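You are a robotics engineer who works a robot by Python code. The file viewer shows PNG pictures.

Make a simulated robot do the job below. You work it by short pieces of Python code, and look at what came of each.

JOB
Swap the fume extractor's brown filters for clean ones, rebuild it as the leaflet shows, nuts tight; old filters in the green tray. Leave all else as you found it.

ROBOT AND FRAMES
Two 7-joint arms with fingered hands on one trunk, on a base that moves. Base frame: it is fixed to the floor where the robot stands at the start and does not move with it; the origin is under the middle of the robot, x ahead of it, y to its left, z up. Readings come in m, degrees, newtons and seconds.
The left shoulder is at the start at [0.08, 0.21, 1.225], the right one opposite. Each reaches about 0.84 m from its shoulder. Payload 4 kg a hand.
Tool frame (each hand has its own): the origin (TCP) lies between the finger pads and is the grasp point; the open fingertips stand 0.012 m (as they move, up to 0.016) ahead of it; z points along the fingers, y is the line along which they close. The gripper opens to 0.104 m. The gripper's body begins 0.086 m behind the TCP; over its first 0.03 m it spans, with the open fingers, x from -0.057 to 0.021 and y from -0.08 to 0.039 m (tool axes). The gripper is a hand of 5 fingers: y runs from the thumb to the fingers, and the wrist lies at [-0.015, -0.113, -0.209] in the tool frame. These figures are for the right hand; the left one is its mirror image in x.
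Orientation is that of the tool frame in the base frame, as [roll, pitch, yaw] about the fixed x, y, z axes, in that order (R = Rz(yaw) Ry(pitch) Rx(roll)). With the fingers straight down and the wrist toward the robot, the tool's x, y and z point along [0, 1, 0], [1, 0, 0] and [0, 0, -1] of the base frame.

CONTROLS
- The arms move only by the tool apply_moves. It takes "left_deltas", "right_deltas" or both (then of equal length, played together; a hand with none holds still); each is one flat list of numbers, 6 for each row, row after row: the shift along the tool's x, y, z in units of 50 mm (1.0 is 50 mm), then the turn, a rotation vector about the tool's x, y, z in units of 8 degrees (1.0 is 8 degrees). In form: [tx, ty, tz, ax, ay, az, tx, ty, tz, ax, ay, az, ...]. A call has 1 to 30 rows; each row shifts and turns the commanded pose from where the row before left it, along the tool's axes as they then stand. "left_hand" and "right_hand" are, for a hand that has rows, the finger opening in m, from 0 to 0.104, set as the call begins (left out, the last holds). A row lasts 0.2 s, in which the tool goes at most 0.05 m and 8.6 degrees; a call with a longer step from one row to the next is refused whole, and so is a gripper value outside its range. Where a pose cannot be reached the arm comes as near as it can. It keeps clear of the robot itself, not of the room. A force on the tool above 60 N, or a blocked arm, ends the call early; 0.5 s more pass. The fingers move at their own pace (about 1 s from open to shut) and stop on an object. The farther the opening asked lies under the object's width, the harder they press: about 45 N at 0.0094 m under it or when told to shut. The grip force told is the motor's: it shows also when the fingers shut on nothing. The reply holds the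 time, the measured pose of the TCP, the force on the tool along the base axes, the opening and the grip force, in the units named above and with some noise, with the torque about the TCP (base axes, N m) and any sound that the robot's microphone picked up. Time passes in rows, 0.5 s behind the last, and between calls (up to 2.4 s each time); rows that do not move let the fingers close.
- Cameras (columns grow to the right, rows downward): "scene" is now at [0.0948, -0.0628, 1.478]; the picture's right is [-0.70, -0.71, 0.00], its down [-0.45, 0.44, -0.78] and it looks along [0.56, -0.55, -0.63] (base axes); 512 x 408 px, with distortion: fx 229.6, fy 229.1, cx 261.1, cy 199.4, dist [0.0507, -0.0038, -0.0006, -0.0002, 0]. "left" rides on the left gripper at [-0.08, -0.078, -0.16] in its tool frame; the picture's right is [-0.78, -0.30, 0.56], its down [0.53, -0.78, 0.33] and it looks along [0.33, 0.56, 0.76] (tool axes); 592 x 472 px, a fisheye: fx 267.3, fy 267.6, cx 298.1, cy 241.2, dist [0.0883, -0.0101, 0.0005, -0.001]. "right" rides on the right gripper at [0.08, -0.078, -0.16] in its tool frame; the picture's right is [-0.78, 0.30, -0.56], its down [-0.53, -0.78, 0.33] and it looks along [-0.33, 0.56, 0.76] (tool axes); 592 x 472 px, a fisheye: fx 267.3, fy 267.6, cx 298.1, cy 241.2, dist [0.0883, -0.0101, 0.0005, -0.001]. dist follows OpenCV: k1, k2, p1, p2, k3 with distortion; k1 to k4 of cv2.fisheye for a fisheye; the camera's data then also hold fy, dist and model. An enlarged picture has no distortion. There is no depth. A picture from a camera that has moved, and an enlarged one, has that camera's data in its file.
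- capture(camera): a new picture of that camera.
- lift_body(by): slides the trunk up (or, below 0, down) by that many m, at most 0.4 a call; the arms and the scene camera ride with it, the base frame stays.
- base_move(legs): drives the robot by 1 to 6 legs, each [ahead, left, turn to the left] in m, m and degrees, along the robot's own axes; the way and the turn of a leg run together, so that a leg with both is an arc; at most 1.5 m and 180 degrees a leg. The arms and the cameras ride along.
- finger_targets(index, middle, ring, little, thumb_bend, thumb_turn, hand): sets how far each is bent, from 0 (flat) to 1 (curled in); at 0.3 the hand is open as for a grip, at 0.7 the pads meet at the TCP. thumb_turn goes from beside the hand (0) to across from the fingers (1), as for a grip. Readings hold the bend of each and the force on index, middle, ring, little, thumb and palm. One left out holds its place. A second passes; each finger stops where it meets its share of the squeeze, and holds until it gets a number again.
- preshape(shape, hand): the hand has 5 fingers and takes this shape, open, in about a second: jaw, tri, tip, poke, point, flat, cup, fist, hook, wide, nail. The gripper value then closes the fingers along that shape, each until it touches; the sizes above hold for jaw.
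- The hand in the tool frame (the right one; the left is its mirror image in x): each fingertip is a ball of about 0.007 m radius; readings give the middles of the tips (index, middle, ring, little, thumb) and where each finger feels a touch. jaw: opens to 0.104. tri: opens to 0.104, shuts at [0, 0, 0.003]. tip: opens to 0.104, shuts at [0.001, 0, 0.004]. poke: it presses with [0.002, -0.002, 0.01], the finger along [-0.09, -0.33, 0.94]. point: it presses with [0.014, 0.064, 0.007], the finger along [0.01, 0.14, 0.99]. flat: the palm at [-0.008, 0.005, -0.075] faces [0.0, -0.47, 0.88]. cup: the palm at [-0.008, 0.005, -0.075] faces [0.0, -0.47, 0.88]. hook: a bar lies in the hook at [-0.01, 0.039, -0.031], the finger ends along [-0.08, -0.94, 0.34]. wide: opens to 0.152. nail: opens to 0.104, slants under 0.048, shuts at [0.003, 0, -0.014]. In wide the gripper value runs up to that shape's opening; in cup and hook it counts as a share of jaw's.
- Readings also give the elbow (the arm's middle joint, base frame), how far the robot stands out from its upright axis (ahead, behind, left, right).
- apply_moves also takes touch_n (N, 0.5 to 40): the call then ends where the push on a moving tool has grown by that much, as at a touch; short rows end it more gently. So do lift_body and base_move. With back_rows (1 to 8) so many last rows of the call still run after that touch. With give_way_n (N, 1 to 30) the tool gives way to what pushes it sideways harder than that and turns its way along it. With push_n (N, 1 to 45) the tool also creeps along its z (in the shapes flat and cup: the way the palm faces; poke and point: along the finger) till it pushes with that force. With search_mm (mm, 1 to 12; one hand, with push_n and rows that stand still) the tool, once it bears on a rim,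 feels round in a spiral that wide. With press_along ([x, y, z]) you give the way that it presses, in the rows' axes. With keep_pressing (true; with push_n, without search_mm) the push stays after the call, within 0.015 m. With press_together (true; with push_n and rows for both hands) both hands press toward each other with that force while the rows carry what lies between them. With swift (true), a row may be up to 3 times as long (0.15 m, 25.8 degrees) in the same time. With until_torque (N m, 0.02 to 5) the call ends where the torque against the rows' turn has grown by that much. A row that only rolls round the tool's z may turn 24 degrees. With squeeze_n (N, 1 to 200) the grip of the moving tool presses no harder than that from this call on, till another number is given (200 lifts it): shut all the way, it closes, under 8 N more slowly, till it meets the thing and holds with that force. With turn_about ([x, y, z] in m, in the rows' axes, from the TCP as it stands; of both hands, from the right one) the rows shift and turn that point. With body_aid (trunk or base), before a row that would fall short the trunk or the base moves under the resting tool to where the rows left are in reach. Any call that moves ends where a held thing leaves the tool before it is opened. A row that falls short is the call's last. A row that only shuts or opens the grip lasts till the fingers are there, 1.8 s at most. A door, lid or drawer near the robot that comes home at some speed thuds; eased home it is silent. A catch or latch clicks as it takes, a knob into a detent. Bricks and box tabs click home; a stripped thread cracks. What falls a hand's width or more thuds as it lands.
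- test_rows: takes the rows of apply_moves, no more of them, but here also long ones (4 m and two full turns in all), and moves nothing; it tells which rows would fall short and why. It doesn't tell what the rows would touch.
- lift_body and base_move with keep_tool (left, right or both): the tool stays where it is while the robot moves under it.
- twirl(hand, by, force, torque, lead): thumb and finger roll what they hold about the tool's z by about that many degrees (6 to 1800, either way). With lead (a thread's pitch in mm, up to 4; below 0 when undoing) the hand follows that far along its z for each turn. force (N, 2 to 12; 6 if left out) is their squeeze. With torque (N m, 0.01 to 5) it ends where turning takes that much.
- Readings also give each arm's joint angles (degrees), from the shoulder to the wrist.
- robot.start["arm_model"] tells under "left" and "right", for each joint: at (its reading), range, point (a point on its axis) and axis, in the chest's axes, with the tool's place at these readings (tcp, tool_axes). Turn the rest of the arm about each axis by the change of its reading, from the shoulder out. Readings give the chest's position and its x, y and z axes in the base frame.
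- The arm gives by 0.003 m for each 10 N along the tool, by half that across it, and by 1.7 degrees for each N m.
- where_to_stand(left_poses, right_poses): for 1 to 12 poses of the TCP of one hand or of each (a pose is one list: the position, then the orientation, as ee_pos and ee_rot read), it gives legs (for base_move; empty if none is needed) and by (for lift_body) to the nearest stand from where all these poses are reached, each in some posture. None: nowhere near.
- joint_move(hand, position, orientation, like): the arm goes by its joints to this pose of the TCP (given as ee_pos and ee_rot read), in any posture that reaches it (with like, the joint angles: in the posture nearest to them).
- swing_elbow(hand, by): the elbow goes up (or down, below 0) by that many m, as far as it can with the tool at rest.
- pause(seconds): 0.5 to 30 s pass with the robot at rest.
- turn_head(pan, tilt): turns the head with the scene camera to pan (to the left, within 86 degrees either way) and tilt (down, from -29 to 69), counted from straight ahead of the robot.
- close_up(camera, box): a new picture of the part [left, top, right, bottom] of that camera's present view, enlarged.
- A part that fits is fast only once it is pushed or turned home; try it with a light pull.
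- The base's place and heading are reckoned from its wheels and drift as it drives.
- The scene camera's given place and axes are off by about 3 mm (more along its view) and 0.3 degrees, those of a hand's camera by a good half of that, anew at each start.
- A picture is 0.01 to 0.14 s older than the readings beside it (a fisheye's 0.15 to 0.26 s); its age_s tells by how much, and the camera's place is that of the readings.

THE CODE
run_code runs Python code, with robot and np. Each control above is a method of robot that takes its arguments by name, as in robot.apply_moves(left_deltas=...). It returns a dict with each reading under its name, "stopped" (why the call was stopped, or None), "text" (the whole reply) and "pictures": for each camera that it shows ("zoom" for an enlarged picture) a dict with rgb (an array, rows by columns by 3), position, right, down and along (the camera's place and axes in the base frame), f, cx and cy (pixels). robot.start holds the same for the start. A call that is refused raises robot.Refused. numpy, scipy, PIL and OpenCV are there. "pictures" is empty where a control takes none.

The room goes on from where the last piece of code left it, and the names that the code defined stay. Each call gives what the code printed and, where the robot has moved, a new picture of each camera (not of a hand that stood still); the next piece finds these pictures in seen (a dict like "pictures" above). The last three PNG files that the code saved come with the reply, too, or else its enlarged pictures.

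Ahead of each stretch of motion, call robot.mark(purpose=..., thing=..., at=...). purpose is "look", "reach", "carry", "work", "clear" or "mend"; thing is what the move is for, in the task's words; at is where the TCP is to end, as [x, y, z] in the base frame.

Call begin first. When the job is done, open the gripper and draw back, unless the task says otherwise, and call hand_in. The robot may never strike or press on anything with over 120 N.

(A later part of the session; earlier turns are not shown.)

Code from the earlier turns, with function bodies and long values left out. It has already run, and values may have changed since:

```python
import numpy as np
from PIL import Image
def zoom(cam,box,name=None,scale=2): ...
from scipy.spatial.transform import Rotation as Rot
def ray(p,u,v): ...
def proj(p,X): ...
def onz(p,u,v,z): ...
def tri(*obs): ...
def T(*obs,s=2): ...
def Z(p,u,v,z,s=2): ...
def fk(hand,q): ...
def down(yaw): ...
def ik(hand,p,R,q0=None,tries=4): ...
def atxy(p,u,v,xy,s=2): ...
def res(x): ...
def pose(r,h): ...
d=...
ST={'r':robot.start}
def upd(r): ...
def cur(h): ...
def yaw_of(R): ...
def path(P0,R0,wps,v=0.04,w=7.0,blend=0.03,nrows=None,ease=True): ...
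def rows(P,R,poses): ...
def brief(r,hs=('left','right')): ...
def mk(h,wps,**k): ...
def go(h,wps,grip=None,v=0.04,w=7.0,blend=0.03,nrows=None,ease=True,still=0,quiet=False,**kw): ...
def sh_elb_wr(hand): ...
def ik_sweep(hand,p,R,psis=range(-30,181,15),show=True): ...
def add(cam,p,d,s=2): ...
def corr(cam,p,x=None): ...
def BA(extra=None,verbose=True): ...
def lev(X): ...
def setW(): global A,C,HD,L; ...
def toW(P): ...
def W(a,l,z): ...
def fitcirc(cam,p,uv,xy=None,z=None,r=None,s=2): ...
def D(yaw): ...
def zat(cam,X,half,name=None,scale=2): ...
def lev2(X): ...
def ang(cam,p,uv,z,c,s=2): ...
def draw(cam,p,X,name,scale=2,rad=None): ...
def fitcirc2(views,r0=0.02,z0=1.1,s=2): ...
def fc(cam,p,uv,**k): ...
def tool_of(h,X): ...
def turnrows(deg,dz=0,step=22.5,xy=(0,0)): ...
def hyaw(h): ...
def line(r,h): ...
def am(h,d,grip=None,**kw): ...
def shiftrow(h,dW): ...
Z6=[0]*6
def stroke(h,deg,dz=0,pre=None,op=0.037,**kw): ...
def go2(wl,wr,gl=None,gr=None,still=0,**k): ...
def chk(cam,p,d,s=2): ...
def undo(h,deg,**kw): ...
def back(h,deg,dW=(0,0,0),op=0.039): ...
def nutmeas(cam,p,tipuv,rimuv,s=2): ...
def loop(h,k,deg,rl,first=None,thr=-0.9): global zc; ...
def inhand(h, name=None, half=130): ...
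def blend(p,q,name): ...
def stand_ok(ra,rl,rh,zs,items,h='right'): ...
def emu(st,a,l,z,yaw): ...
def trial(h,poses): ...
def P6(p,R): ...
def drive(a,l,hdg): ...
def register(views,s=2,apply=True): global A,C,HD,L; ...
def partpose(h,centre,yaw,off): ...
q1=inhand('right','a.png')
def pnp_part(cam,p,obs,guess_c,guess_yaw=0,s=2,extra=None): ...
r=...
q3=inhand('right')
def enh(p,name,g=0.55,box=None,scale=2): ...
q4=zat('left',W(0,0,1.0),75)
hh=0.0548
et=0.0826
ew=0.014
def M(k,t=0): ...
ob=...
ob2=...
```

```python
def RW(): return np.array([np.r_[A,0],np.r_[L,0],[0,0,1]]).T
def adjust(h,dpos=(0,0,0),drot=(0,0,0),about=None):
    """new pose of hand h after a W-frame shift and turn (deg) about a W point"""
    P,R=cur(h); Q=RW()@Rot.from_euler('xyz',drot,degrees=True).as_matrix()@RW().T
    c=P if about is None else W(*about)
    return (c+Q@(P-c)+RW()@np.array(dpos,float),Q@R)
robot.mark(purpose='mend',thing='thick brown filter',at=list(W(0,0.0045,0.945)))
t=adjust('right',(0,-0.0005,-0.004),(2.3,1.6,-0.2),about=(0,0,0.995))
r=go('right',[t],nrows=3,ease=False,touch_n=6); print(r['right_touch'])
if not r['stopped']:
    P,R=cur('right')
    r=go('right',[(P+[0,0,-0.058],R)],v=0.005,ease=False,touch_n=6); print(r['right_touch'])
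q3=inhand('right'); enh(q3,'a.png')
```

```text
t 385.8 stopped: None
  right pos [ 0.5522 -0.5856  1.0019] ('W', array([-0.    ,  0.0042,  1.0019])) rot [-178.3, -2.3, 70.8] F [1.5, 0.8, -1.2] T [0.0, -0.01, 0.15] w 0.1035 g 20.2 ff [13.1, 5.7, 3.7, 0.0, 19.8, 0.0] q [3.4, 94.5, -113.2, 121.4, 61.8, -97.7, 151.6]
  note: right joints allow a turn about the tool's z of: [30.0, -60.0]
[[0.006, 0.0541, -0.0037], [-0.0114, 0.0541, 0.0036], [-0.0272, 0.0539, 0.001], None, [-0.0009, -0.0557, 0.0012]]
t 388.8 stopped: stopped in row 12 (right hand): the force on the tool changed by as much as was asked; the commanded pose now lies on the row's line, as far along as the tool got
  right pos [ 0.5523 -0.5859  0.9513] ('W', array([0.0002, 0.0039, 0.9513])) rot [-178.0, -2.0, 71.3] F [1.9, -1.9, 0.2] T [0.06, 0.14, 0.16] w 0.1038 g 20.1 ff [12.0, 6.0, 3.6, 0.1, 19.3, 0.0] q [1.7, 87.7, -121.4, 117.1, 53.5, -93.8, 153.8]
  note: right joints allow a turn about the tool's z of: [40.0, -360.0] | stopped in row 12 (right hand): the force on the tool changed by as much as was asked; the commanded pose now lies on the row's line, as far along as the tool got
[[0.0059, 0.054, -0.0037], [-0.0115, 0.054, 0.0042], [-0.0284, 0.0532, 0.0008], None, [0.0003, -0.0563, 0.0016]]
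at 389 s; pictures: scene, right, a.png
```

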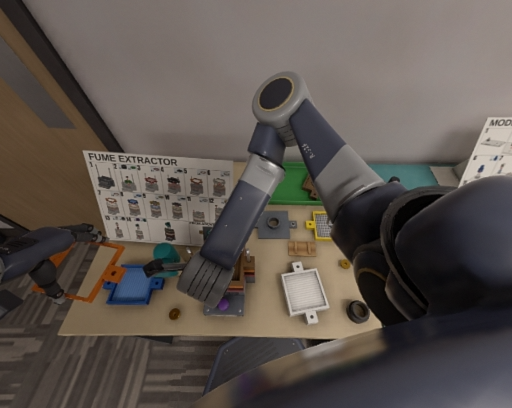

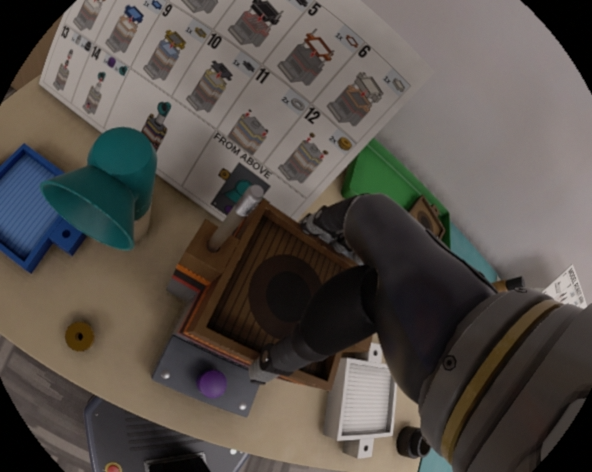

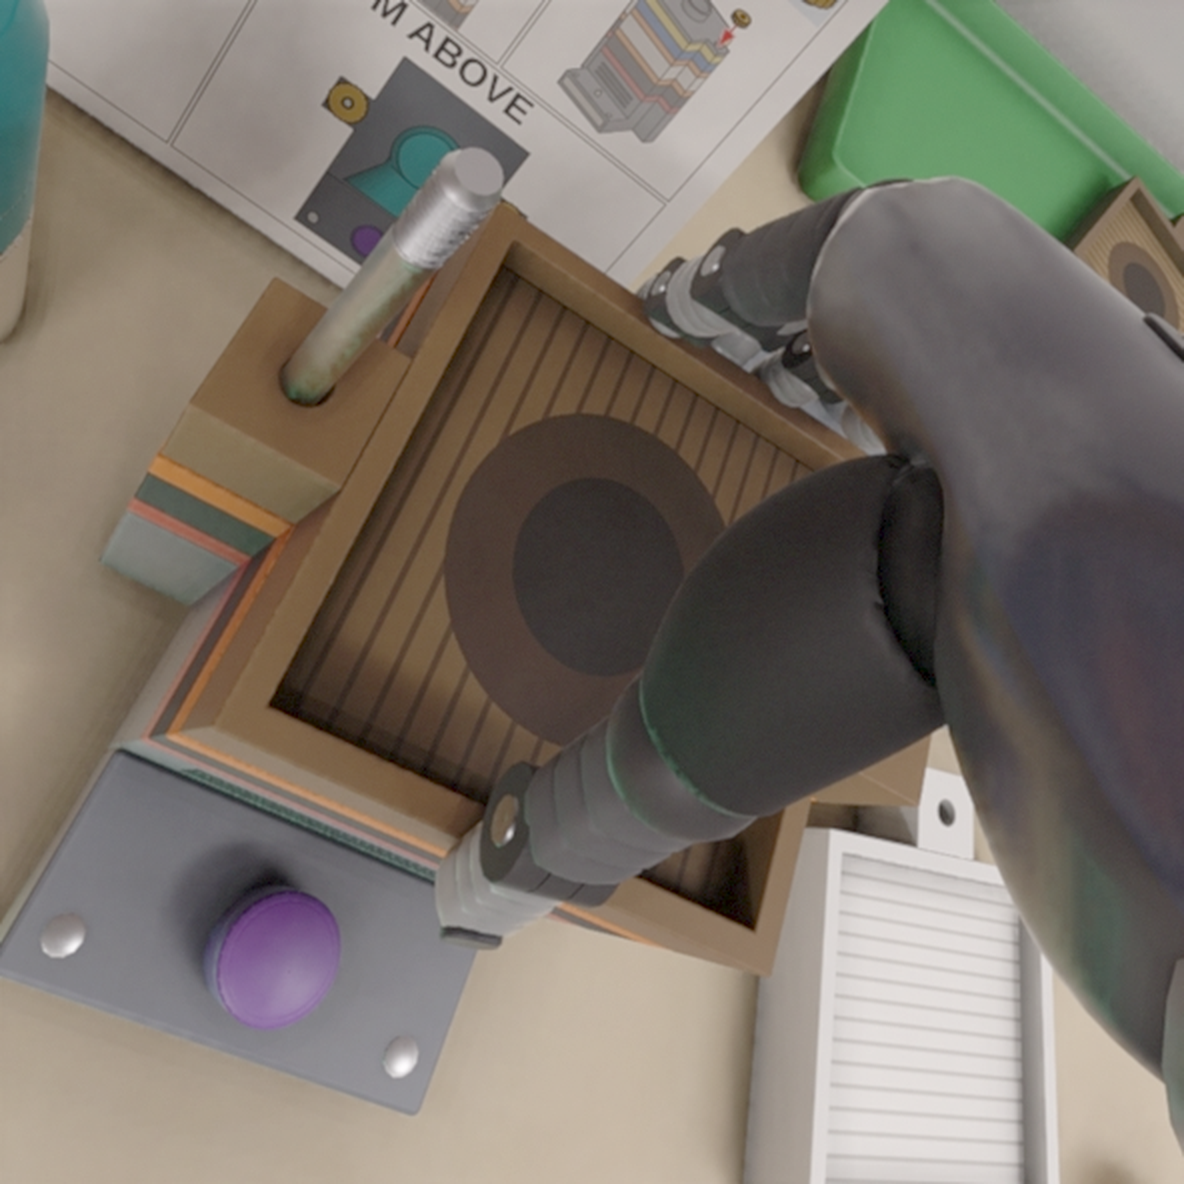

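```python
brief(ST['r'])
ps=zat('scene',W(0,0,0.94),50,'a.png')
pr=inhand('right','b.png',170)
pl=zat('left',W(0,0,0.94),130,'c.png')
```

```text
t 388.8 stopped: stopped in row 12 (right hand): the force on the tool changed by as much as was asked; the commanded pose now lies on the row's line, as far along as the tool got
  left pos [ 0.5772 -0.3368  1.0687] ('W', array([-0.0586,  0.2473,  1.0687])) rot [179.8, 0.2, 59.1] F [-0.1, -0.3, -0.5] T [-0.01, 0.01, 0.0] w 0.104 g 18.1 ff [8.9, 5.8, 2.3, 0.0, 16.7, 0.0] q [78.2, 92.4, -95.3, 122.5, 86.6, -46.9, 4.4]
  right pos [ 0.5523 -0.5859  0.9513] ('W', array([0.0002, 0.0039, 0.9513])) rot [-178.0, -2.0, 71.3] F [1.9, -1.9, 0.2] T [0.06, 0.14, 0.16] w 0.1038 g 20.1 ff [12.0, 6.0, 3.6, 0.1, 19.3, 0.0] q [1.7, 87.7, -121.4, 117.1, 53.5, -93.8, 153.8]
  note: right joints allow a turn about the tool's z of: [40.0, -360.0] | stopped in row 12 (right hand): the force on the tool changed by as much as was asked; the commanded pose now lies on the row's line, as far along as the tool got
at 389 s; pictures: a.png, b.png, c.png
```

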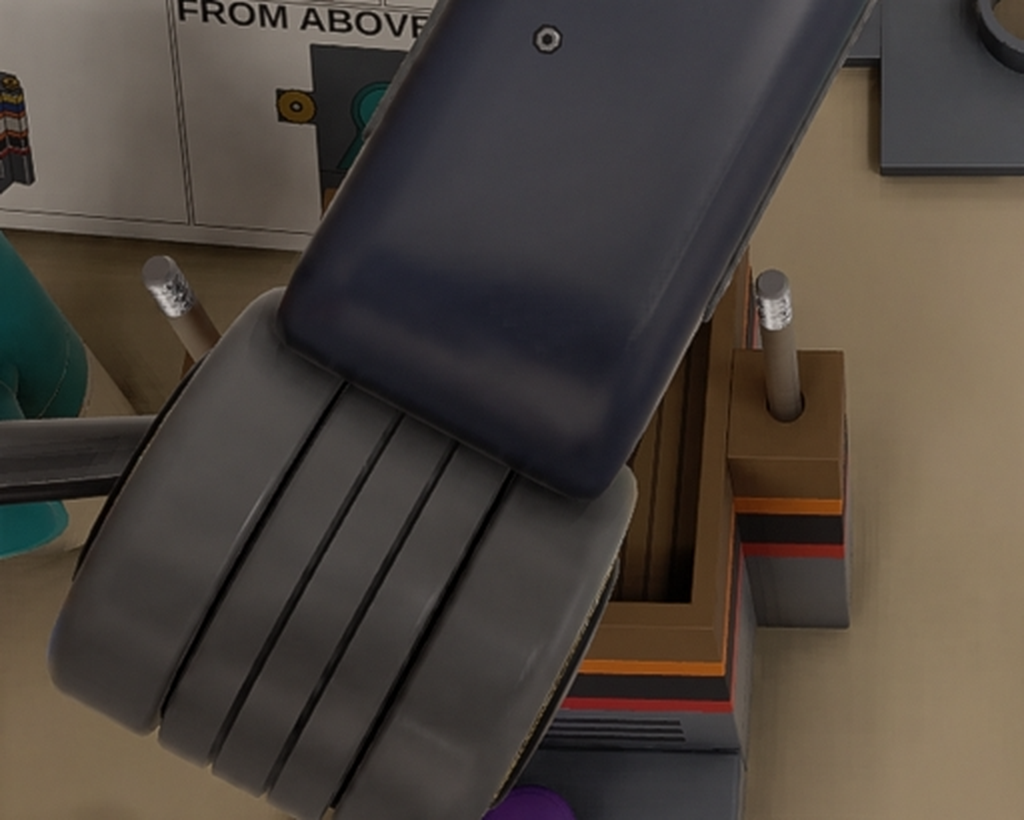

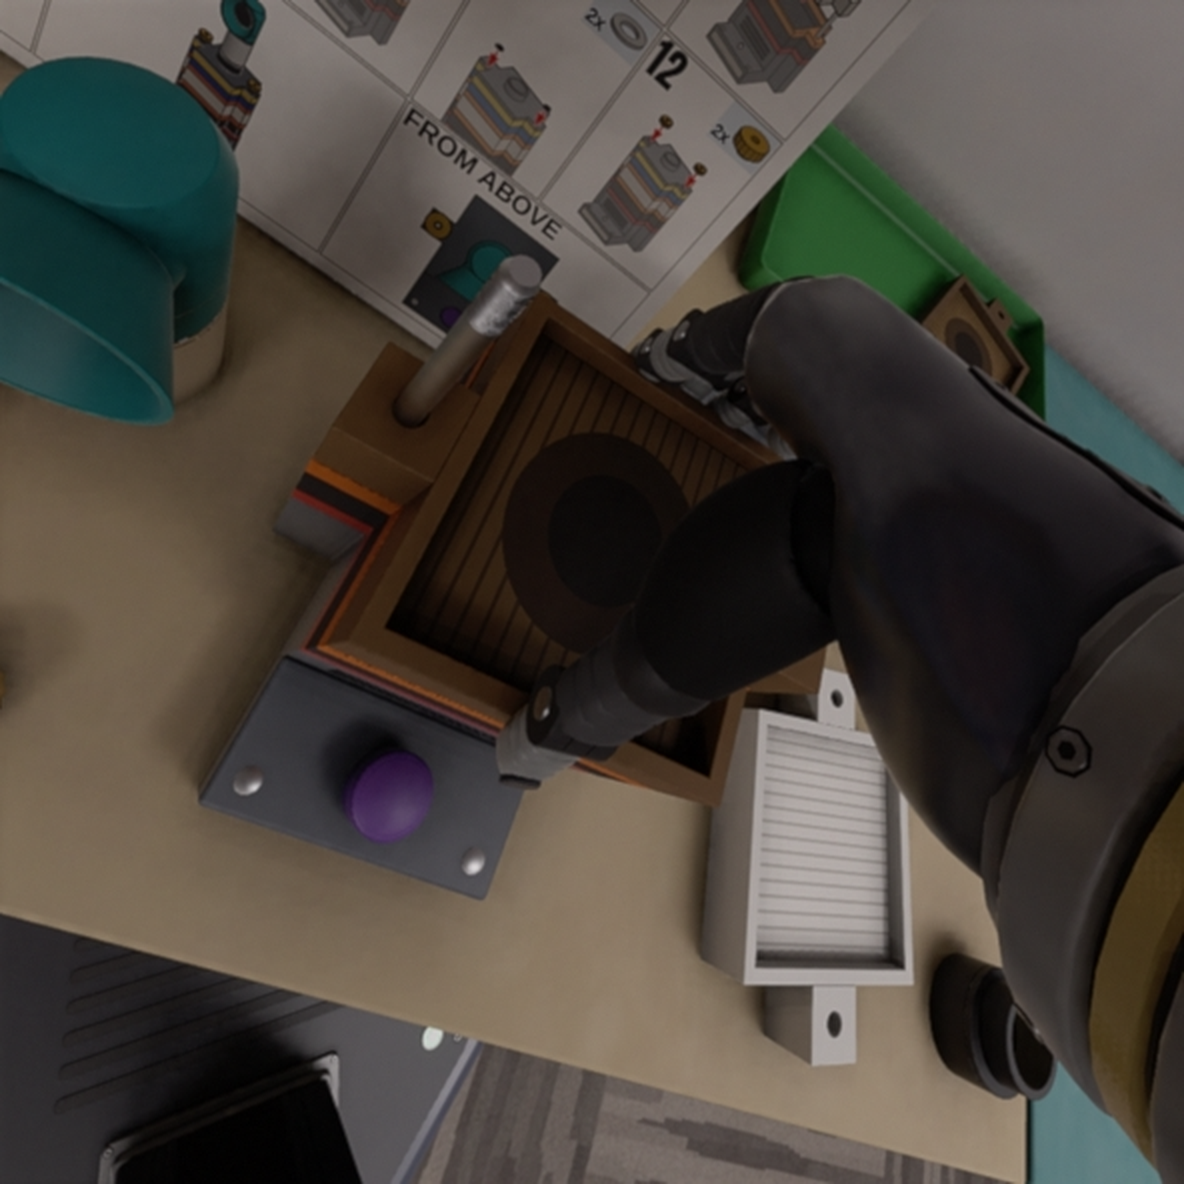

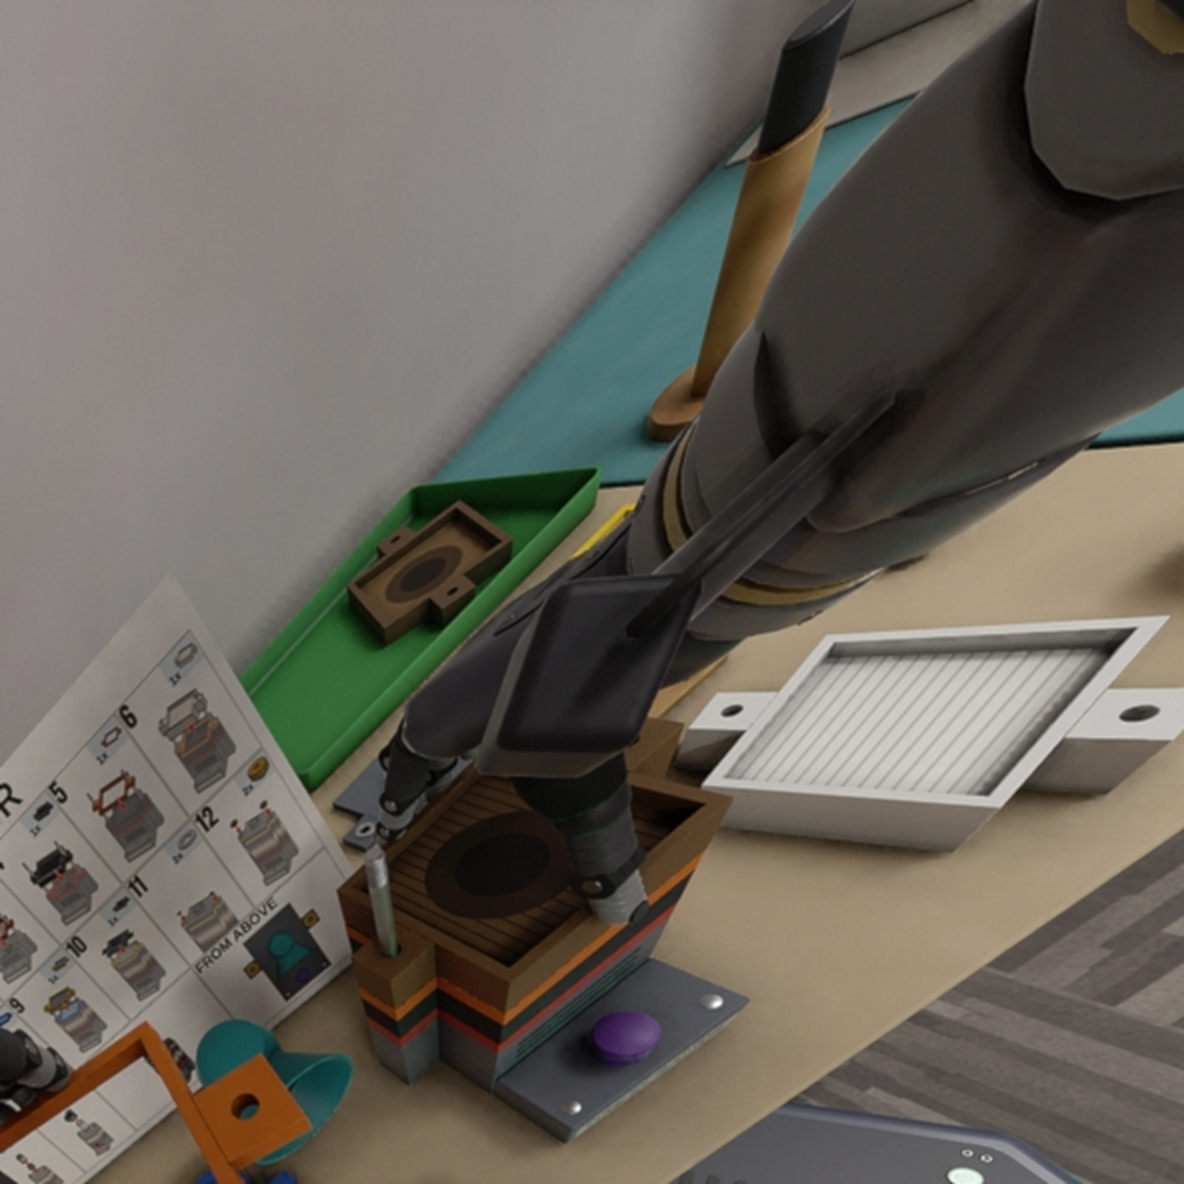

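```python
tgt=W(0,0.0045,0.9400)
robot.mark(purpose='mend',thing='thick brown filter',at=tgt.tolist())
d=Z6*2+mk('right',[(tgt,D(0))],v=0.008,w=2)+Z6
r=am('right',d,0.127); brief(r,('right',))
r=am('right',Z6*4,0.095,squeeze_n=32); brief(r,('right',))
print(r['right_fingertips'],r['right_touch'])
REF0=inhand('right','b0.png',170)
```

```text
Traceback (most recent call last):
  File "code86", line 3, in <module>
    d=Z6*2+mk('right',[(tgt,D(0))],v=0.008,w=2)+Z6
           ~~^^^^^^^^^^^^^^^^^^^^^^^^^^^^^^^^^^
  File "code10", line 45, in mk
    P,R=cur(h); return rows(P,R,path(P,R,wps,**k))
                                ~~~~^^^^^^^^^^^^^
  File "code10", line 11, in path
    seg=[max(n(Ps[i+1]-Ps[i])/v,np.degrees(Rot.from_matrix(Rs[i].T@Rs[i+1]).magnitude())/w,1e-6) for i in range(len(wps))]
             ~^^^^^^^^^^^^^^^
TypeError: 'str' object is not callable
at 389 s; pictures: none, as the robot has not moved
```

```python
n=np.linalg.norm
tgt=W(0,0.0045,0.9400)
robot.mark(purpose='mend',thing='thick brown filter',at=tgt.tolist())
d=Z6*2+mk('right',[(tgt,D(0))],v=0.008,w=2)+Z6
r=am('right',d,0.127); brief(r,('right',))
r=am('right',Z6*4,0.095,squeeze_n=32); brief(r,('right',))
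print(r['right_fingertips'],r['right_touch'])
REF0=inhand('right','b0.png',170)
```

```text
391.1 W [0.0001 0.004  0.941 ] yaw -0.4 F [0.1, 0.3, -0.4] Tz -0.02 w 0.1265 ff [0.0, 0.1, 0.0, 0.0, 0.1, 0.0] 
t 391.1 stopped: None
  right pos [ 0.5523 -0.5858  0.941 ] ('W', array([0.0001, 0.004 , 0.941 ])) rot [179.9, -0.5, 70.3] F [0.1, 0.3, -0.4] T [-0.02, 0.0, -0.02] w 0.1265 g 0.0 ff [0.0, 0.1, 0.0, 0.0, 0.1, 0.0] q [-1.1, 85.5, -122.7, 114.3, 53.4, -96.0, 155.1]
  note: right joints allow a turn about the tool's z of: [30.0, -360.0]
392.7 W [0.0019 0.0042 0.9449] yaw -0.2 F [-0.4, -0.6, 2.8] Tz 0.05 w 0.1031 ff [12.1, 2.2, 1.9, 0.1, 16.3, 0.1] ['heard: thud', 'stopped in row 3 (left hand): the held thing left the tool; the commanded pose is now the measured one']
t 392.7 stopped: stopped in row 3 (left hand): the held thing left the tool; the commanded pose is now the measured one
  right pos [ 0.554  -0.5862  0.9449] ('W', array([0.0019, 0.0042, 0.9449])) rot [179.5, -0.6, 70.5] F [-0.4, -0.6, 2.8] T [0.06, 0.04, 0.05] w 0.1031 g 15.2 ff [12.1, 2.2, 1.9, 0.1, 16.3, 0.1] q [-1.1, 85.9, -122.2, 114.5, 53.7, -96.4, 154.7]
  note: right joints allow a turn about the tool's z of: [30.0, -360.0] | heard: thud | stopped in row 3 (left hand): the held thing left the tool; the commanded pose is now the measured one
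[[0.0057, 0.06, 0.0021], [-0.0112, 0.0572, 0.004], [-0.0282, 0.0578, 0.0001], [-0.0423, 0.0542, -0.0171], [-0.0001, -0.0623, 0.002]] [[0.0059, 0.0528, -0.007], [-0.0112, 0.0529, 0.0042], [-0.028, 0.054, 0.0], None, [0.0003, -0.0566, -0.008]]
at 393 s; pictures: scene, right, left, b0.png
```

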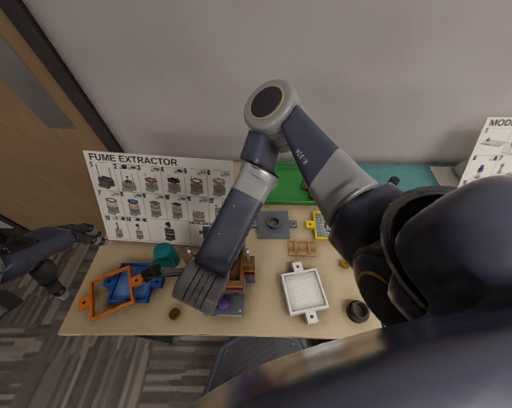

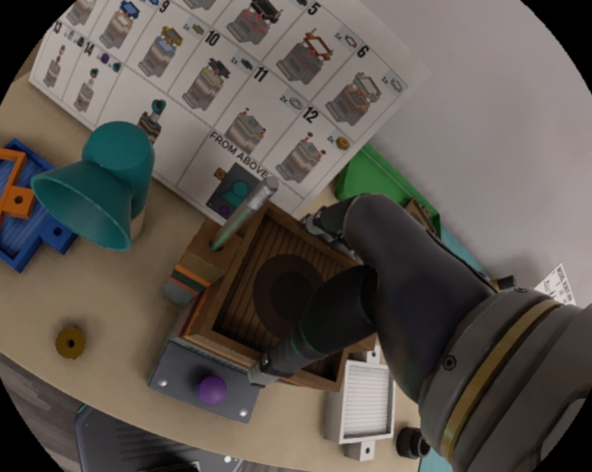

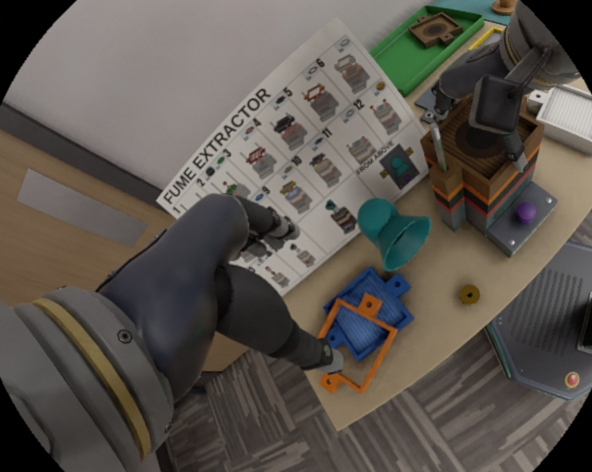

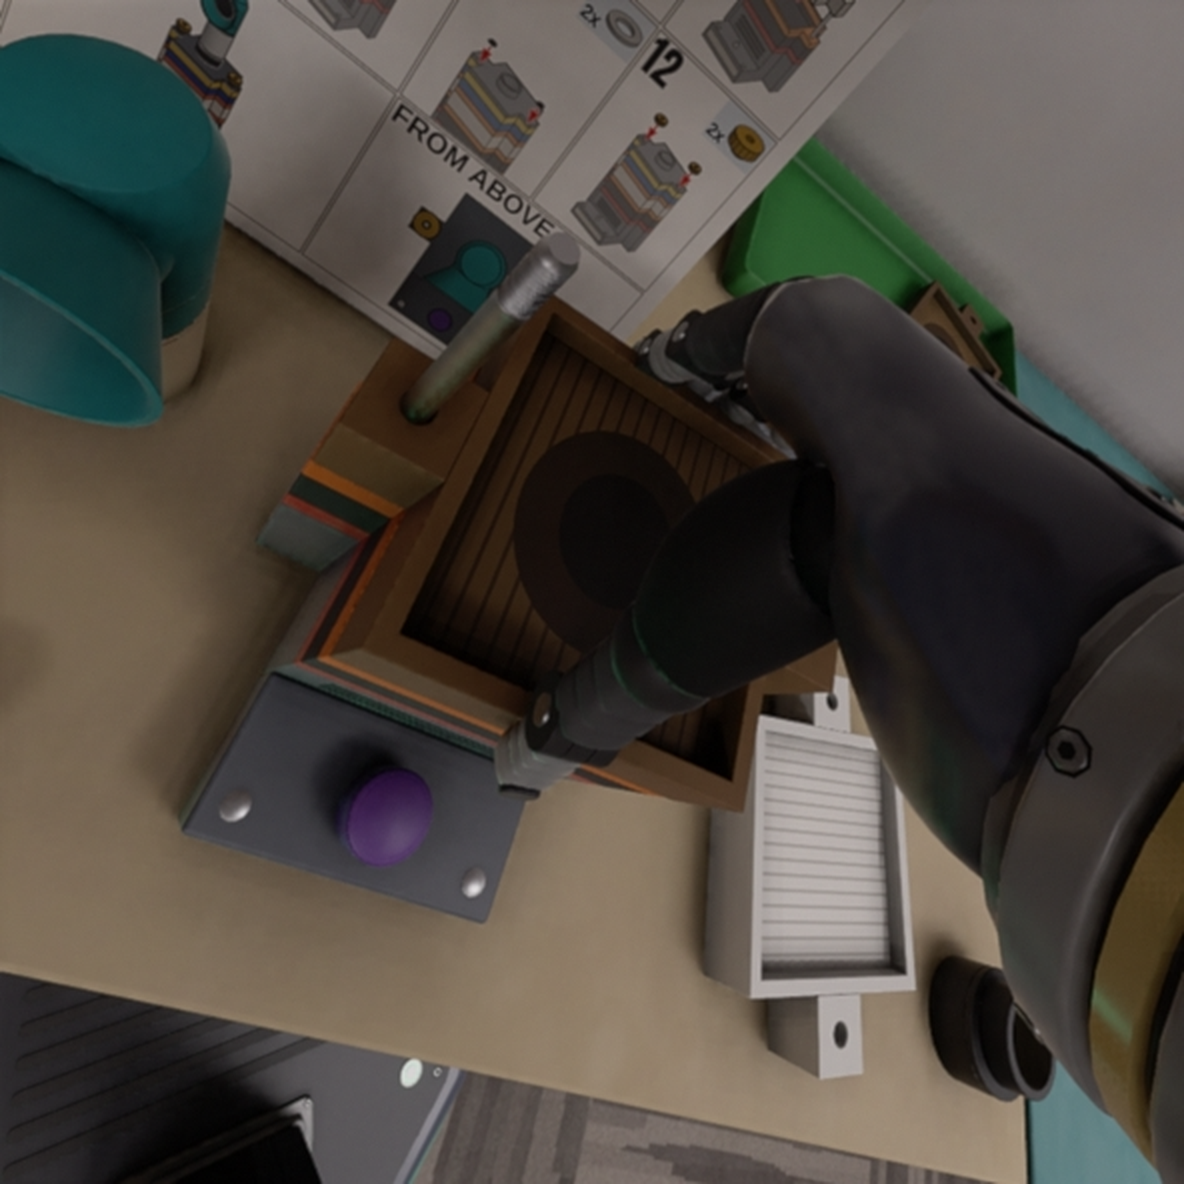

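```python
print(ST['r']['text'])
ps=zat('scene',W(-0.04,0.29,0.82),62,'a.png')
pl=zat('left',W(-0.04,0.29,0.82),80,'c.png')
```

```text
time_s: 392.7
left_ee_pos: [0.5767, -0.3368, 1.069]
left_ee_rot: [179.6, 0.2, 59.2]
left_contact_force: [0.4, 0.4, -0.4]
left_mean force: [-0.03, -0.09, -0.37]
left_ft_torque: [-0.01, 0.0, 0.0]
left_gripper_width: 0.0948
left_grasp_force: 0.1
left_shape: wide
left_bend: [0.33, 0.34, 0.34, 0.35, 0.33, 0.98]
left_finger forces: [0.1, 0.1, 0.0, 0.0, 0.0, 0.0]
left_fingertips: [[-0.0058, 0.0538, 0.0035], [0.0107, 0.0534, 0.004], [0.0283, 0.0539, 0.0006], [0.0433, 0.0539, -0.0176], [-0.0008, -0.0549, 0.0024]]
left_joint angles: [78.1, 92.4, -95.3, 122.4, 86.6, -47.0, 4.3]
left_elbow: [0.2452, -0.0833, 1.3088]
right_ee_pos: [0.554, -0.5862, 0.9449]
right_ee_rot: [179.5, -0.6, 70.5]
right_contact_force: [-0.4, -0.6, 2.8]
right_mean force: [0.81, -0.37, 3.72]
right_ft_torque: [0.06, 0.04, 0.05]
right_gripper_width: 0.1031
right_grasp_force: 15.2
right_shape: wide
right_bend: [0.28, 0.31, 0.31, 0.35, 0.21, 0.97]
right_finger forces: [12.1, 2.2, 1.9, 0.1, 16.3, 0.1]
right_fingertips: [[0.0057, 0.06, 0.0021], [-0.0112, 0.0572, 0.004], [-0.0282, 0.0578, 0.0001], [-0.0423, 0.0542, -0.0171], [-0.0001, -0.0623, 0.002]]
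right_touch: [[0.0059, 0.0528, -0.007], [-0.0112, 0.0529, 0.0042], [-0.028, 0.054, 0.0], -, [0.0003, -0.0566, -0.008]]
right_joint angles: [-1.1, 85.9, -122.2, 114.5, 53.7, -96.4, 154.7]
right_elbow: [0.6311, -0.7538, 1.2832]
right joints allow a turn about the tool's z of: [30.0, -360.0]
trunk travel left (down, up): [-0.669, 0.171]
robot x, y, heading: [0.219, -0.6073, 10.1]
stands out: [0.479, 0.27, 0.575, 0.294]
chest position: [0.2181, -0.6022, 1.2947]
chest axes: [[0.984, 0.178, -0.0018], [-0.178, 0.984, -0.0009], [0.0016, 0.0012, 1.0]]
head pan, tilt: [-28.0, 55.0]
heard: thud
stopped in row 3 (left hand): the held thing left the tool; the commanded pose is now the measured one
at 393 s; pictures: a.png, c.png
```

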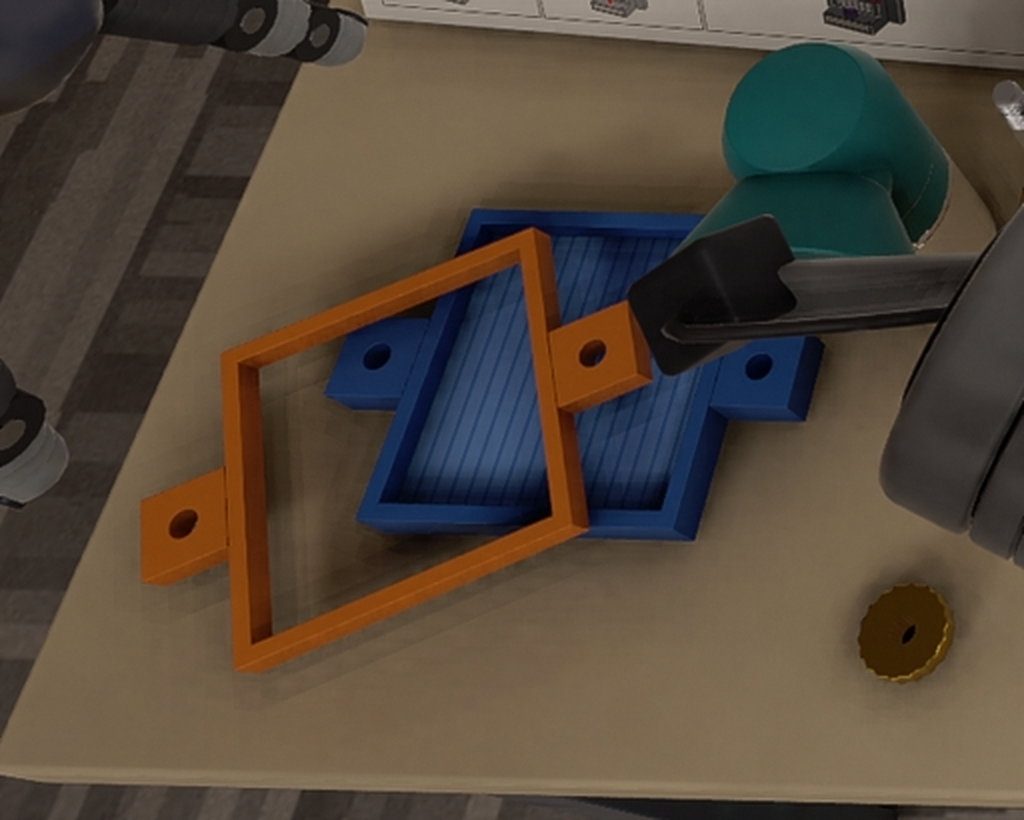

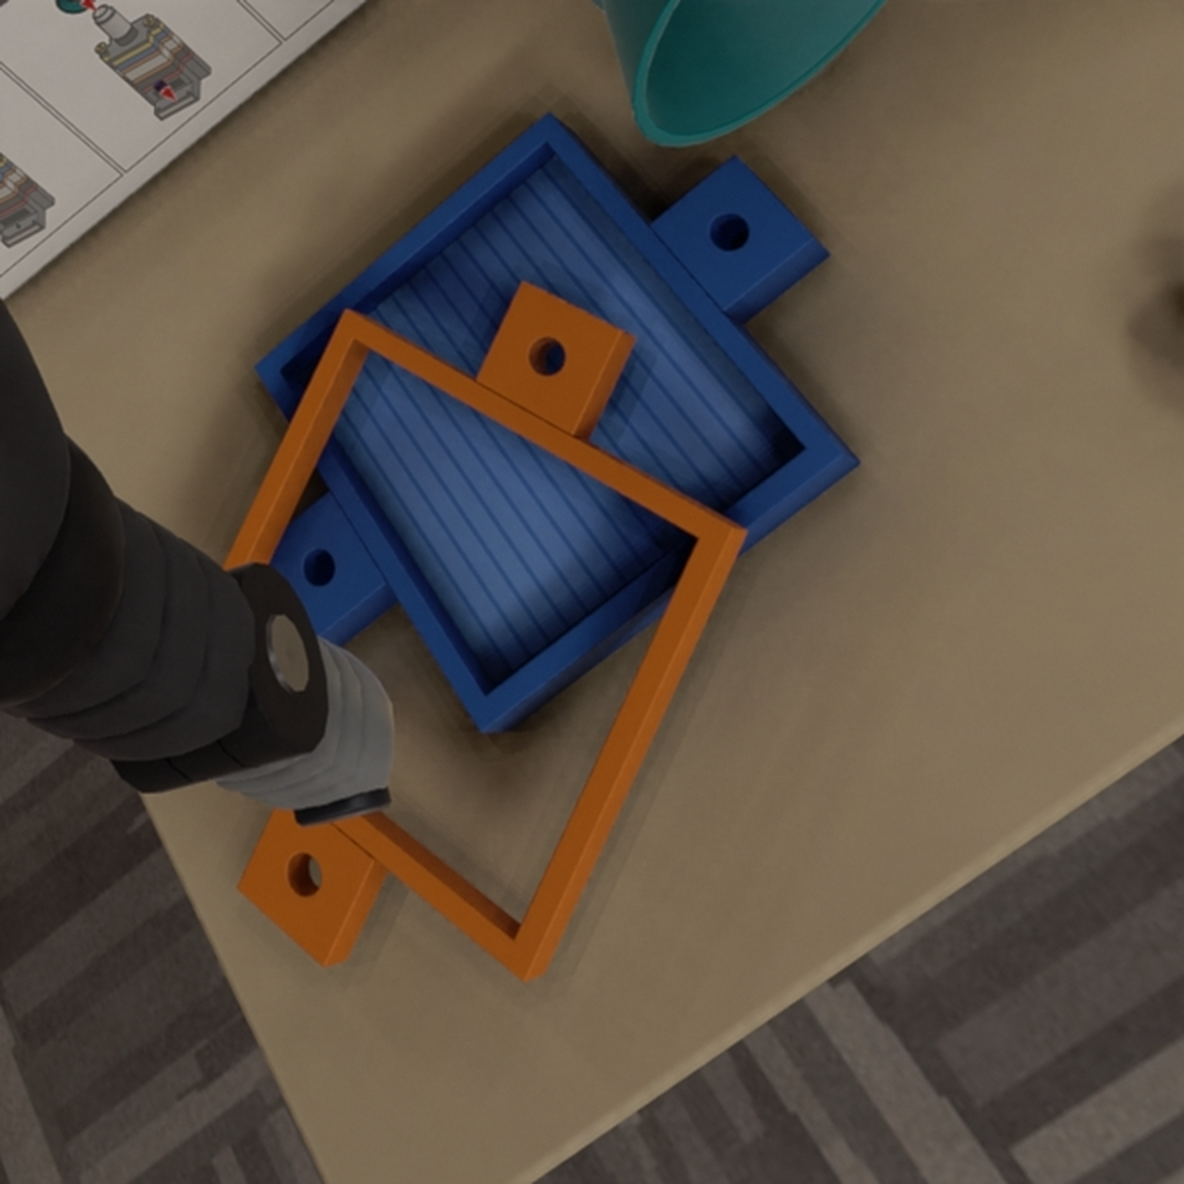

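```python
import linecache
robot.mark(purpose='carry',thing='thick brown filter',at=W(0,0.0045,0.953).tolist())
r=am('right',Z6*2,0.095,squeeze_n=24)
print(r['right_touch'],r['right_mean force'],r['right_grasp_force'],r['right_ee_rot'],r['right_ft_torque'])
r=go('right',[(W(0.0005,0.0045,0.953),D(0))],v=0.004,w=1,still=2)
print(r['right_touch'],r['right_mean force'])
pr=inhand('right','b.png',170)
pl=zat('left',W(0,0,0.94),70,'c.png')
ps=zat('scene',W(0,-0.05,0.95),36,'a.png')
```

```text
393.6 W [0.0019 0.0043 0.945 ] yaw -0.2 F [-0.1, -0.1, 4.2] Tz 0.11 w 0.1032 ff [16.6, 4.0, 2.5, 0.0, 23.3, 0.1] 
[[0.006, 0.0526, -0.0075], [-0.0113, 0.0533, 0.0038], [-0.0279, 0.054, -0.0001], None, [-0.0002, -0.0563, -0.0083]] [-0.65, -0.78, 3.63] 23.0 [179.5, -0.6, 70.5] [0.06, -0.05, 0.11]
t 395.0 stopped: None
  right pos [ 0.5533 -0.5844  0.9517] ('W', array([0.0006, 0.0057, 0.9517])) rot [179.9, 0.1, 70.5] F [3.2, -2.4, -2.3] T [-0.03, -0.08, 0.07] w 0.1032 g 24.0 ff [19.4, 5.9, 3.2, 0.1, 25.6, 0.0] q [-0.9, 86.6, -120.8, 115.0, 55.2, -97.2, 153.7]
  note: right joints allow a turn about the tool's z of: [30.0, -360.0]
[[0.0058, 0.0544, -0.0059], [-0.0113, 0.0535, 0.0037], [-0.0283, 0.0537, 0.0002], None, [0.0009, -0.056, -0.0069]] [2.67, -0.94, -2.56]
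at 395 s; pictures: scene, right, b.png, c.png, a.png
```

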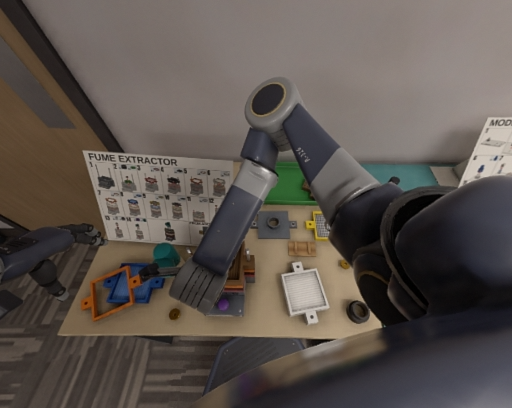

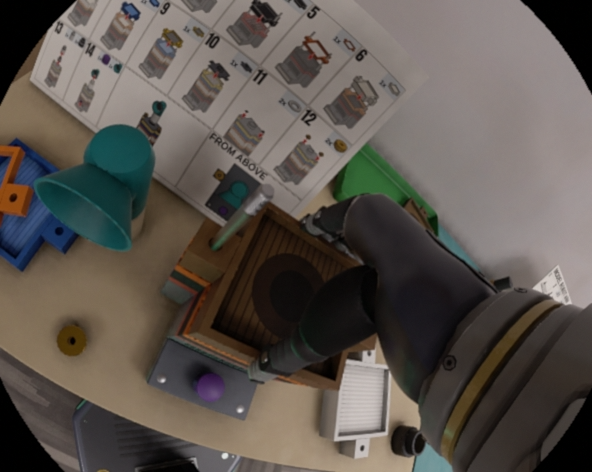

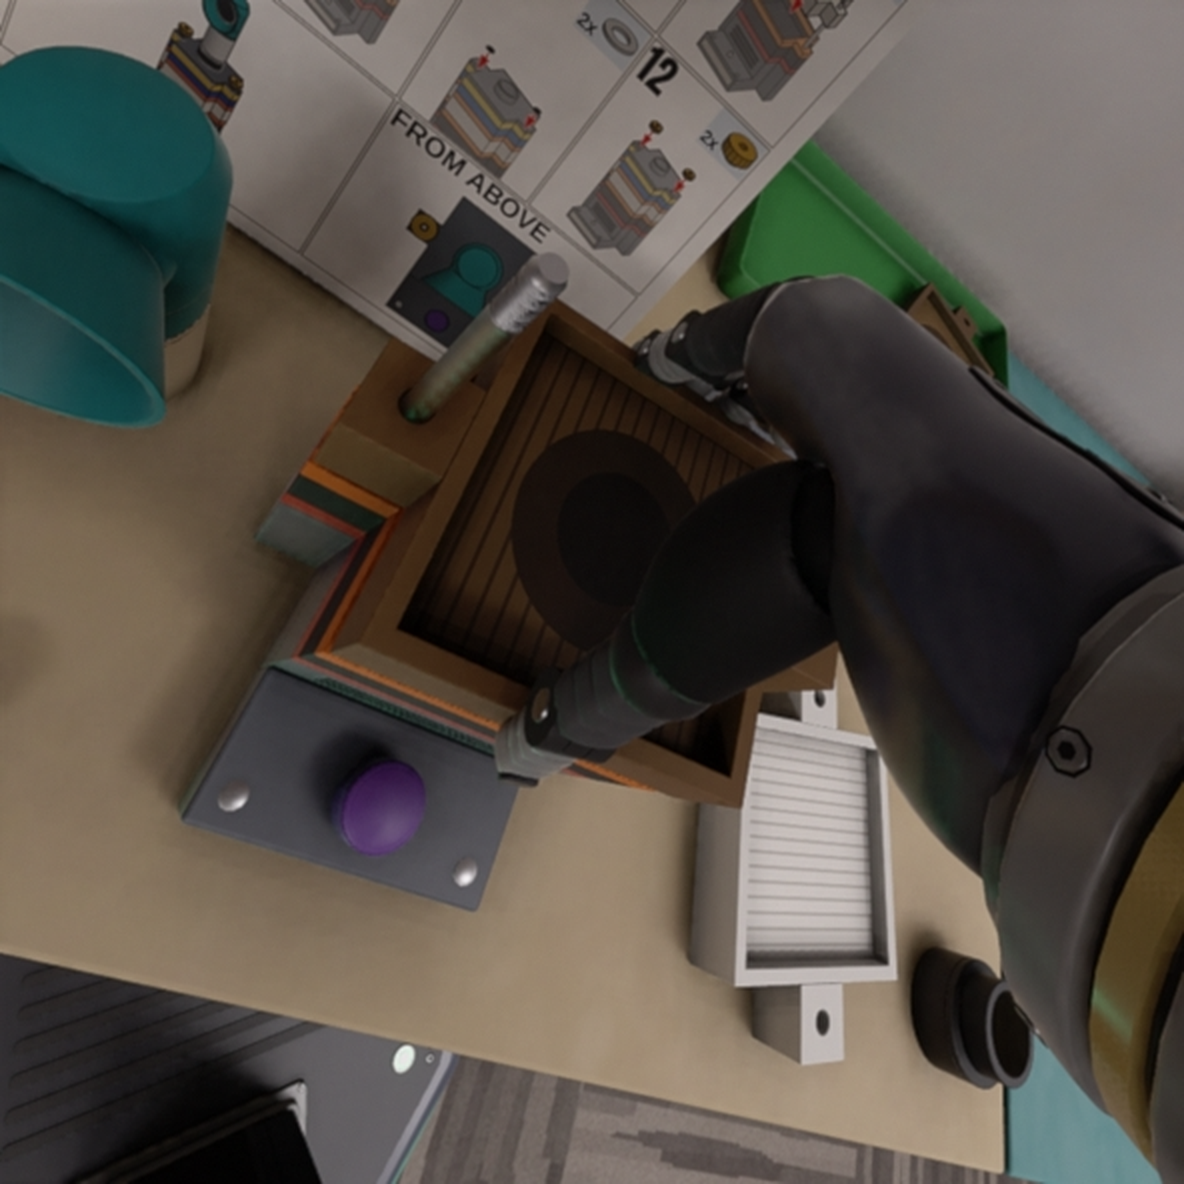

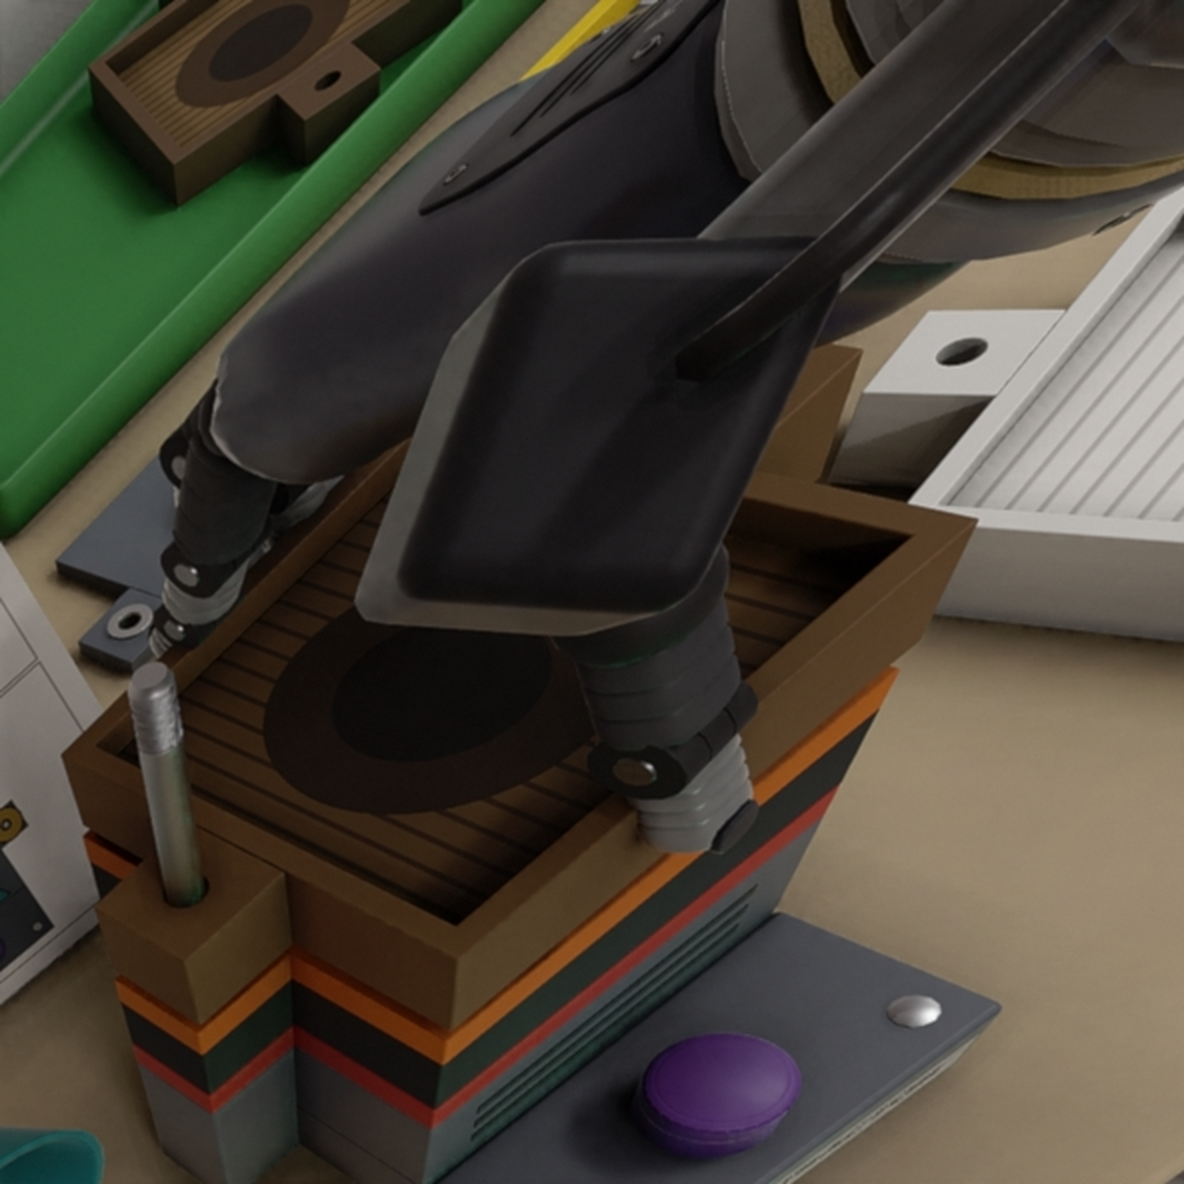

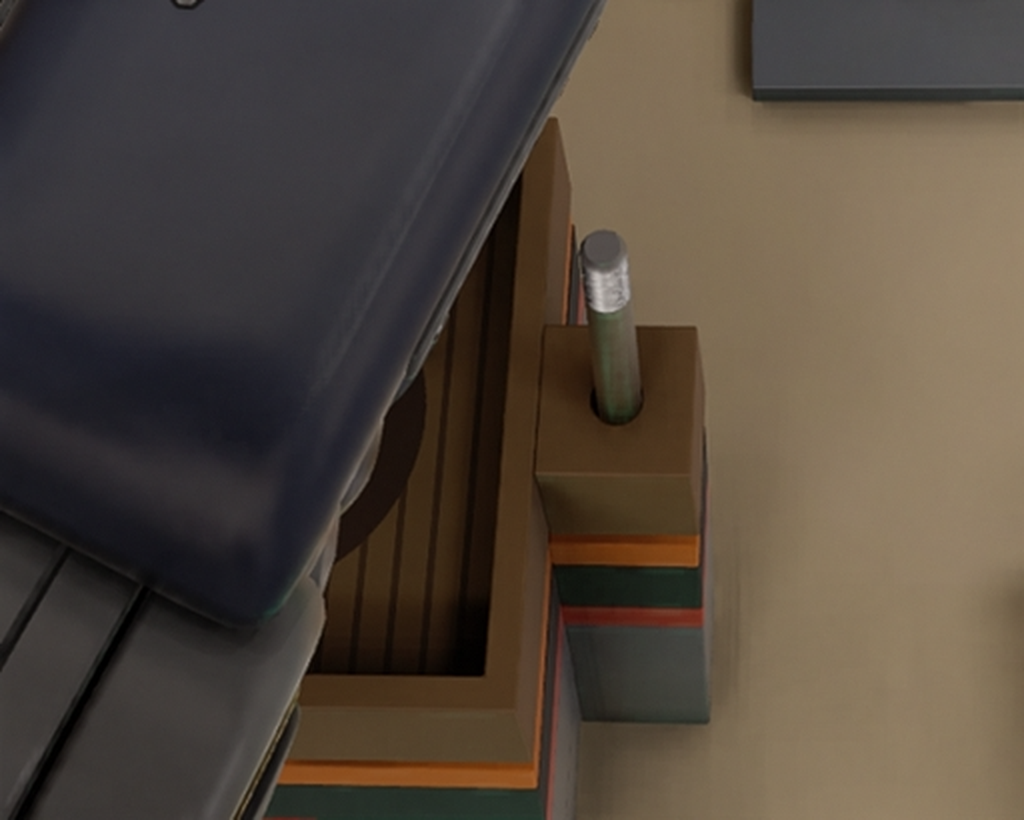

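```python
oL=[(M('FL'),(459,957)),(M('FR'),(977,520)),(M('BL'),(62,757)),(M('eLF'),(195,947)),(M('eLB'),(97,908)),(M('iLF'),(288,876)),(M('eRF'),(861,348)),(M('FL',0.032),(447,1027))]
print(pnp_part('left',pl,oL,(0,0,0.956)))
oS=[(M('eRB'),(695,327)),(M('eRF'),(697,472)),(M('iRF'),(535,473)),(M('iRB'),(543,326)),(M('FR'),(515,708)),(M('BR'),(555,118)),(M('FR',0.032),(533,762)),(M('eRF',0.032),(697,535))]
print(pnp_part('scene',ps,oS,(0,0,0.956)))
print(pnp_part('left',pl,oL,(0,0,0.956),extra=[('scene',ps,oS)]))
draw('right',pr,[W(*(np.array(M(k))+[0,0,0.9565])) for k in ['FL','FR','BL','eLF','eLB','iLF','hL','eRF']],'d.png')
enh(pr,'e.png',0.6)
```

```text
(array([ 0.0015, -0.0022,  0.9565]), array([-1.8235,  0.4957,  0.4299]), array([0.08, 0.63, 0.81, 2.97, 0.91, 1.47, 0.62, 0.95]))
(array([0.0001, 0.0002, 0.9565]), array([-0.8024,  1.052 ,  0.9216]), array([0.49, 1.17, 0.18, 0.53, 0.73, 0.23, 0.06, 0.31]))
(array([-0.0003, -0.0002,  0.9595]), array([-0.7122,  1.2526,  0.6433]), array([0.51, 0.51, 0.49, 3.08, 0.97, 1.49, 1.18, 1.68, 0.83, 0.93, 0.24,
       0.91, 0.57, 0.75, 0.18, 0.39]))
at 395 s; pictures: d.png, e.png
```

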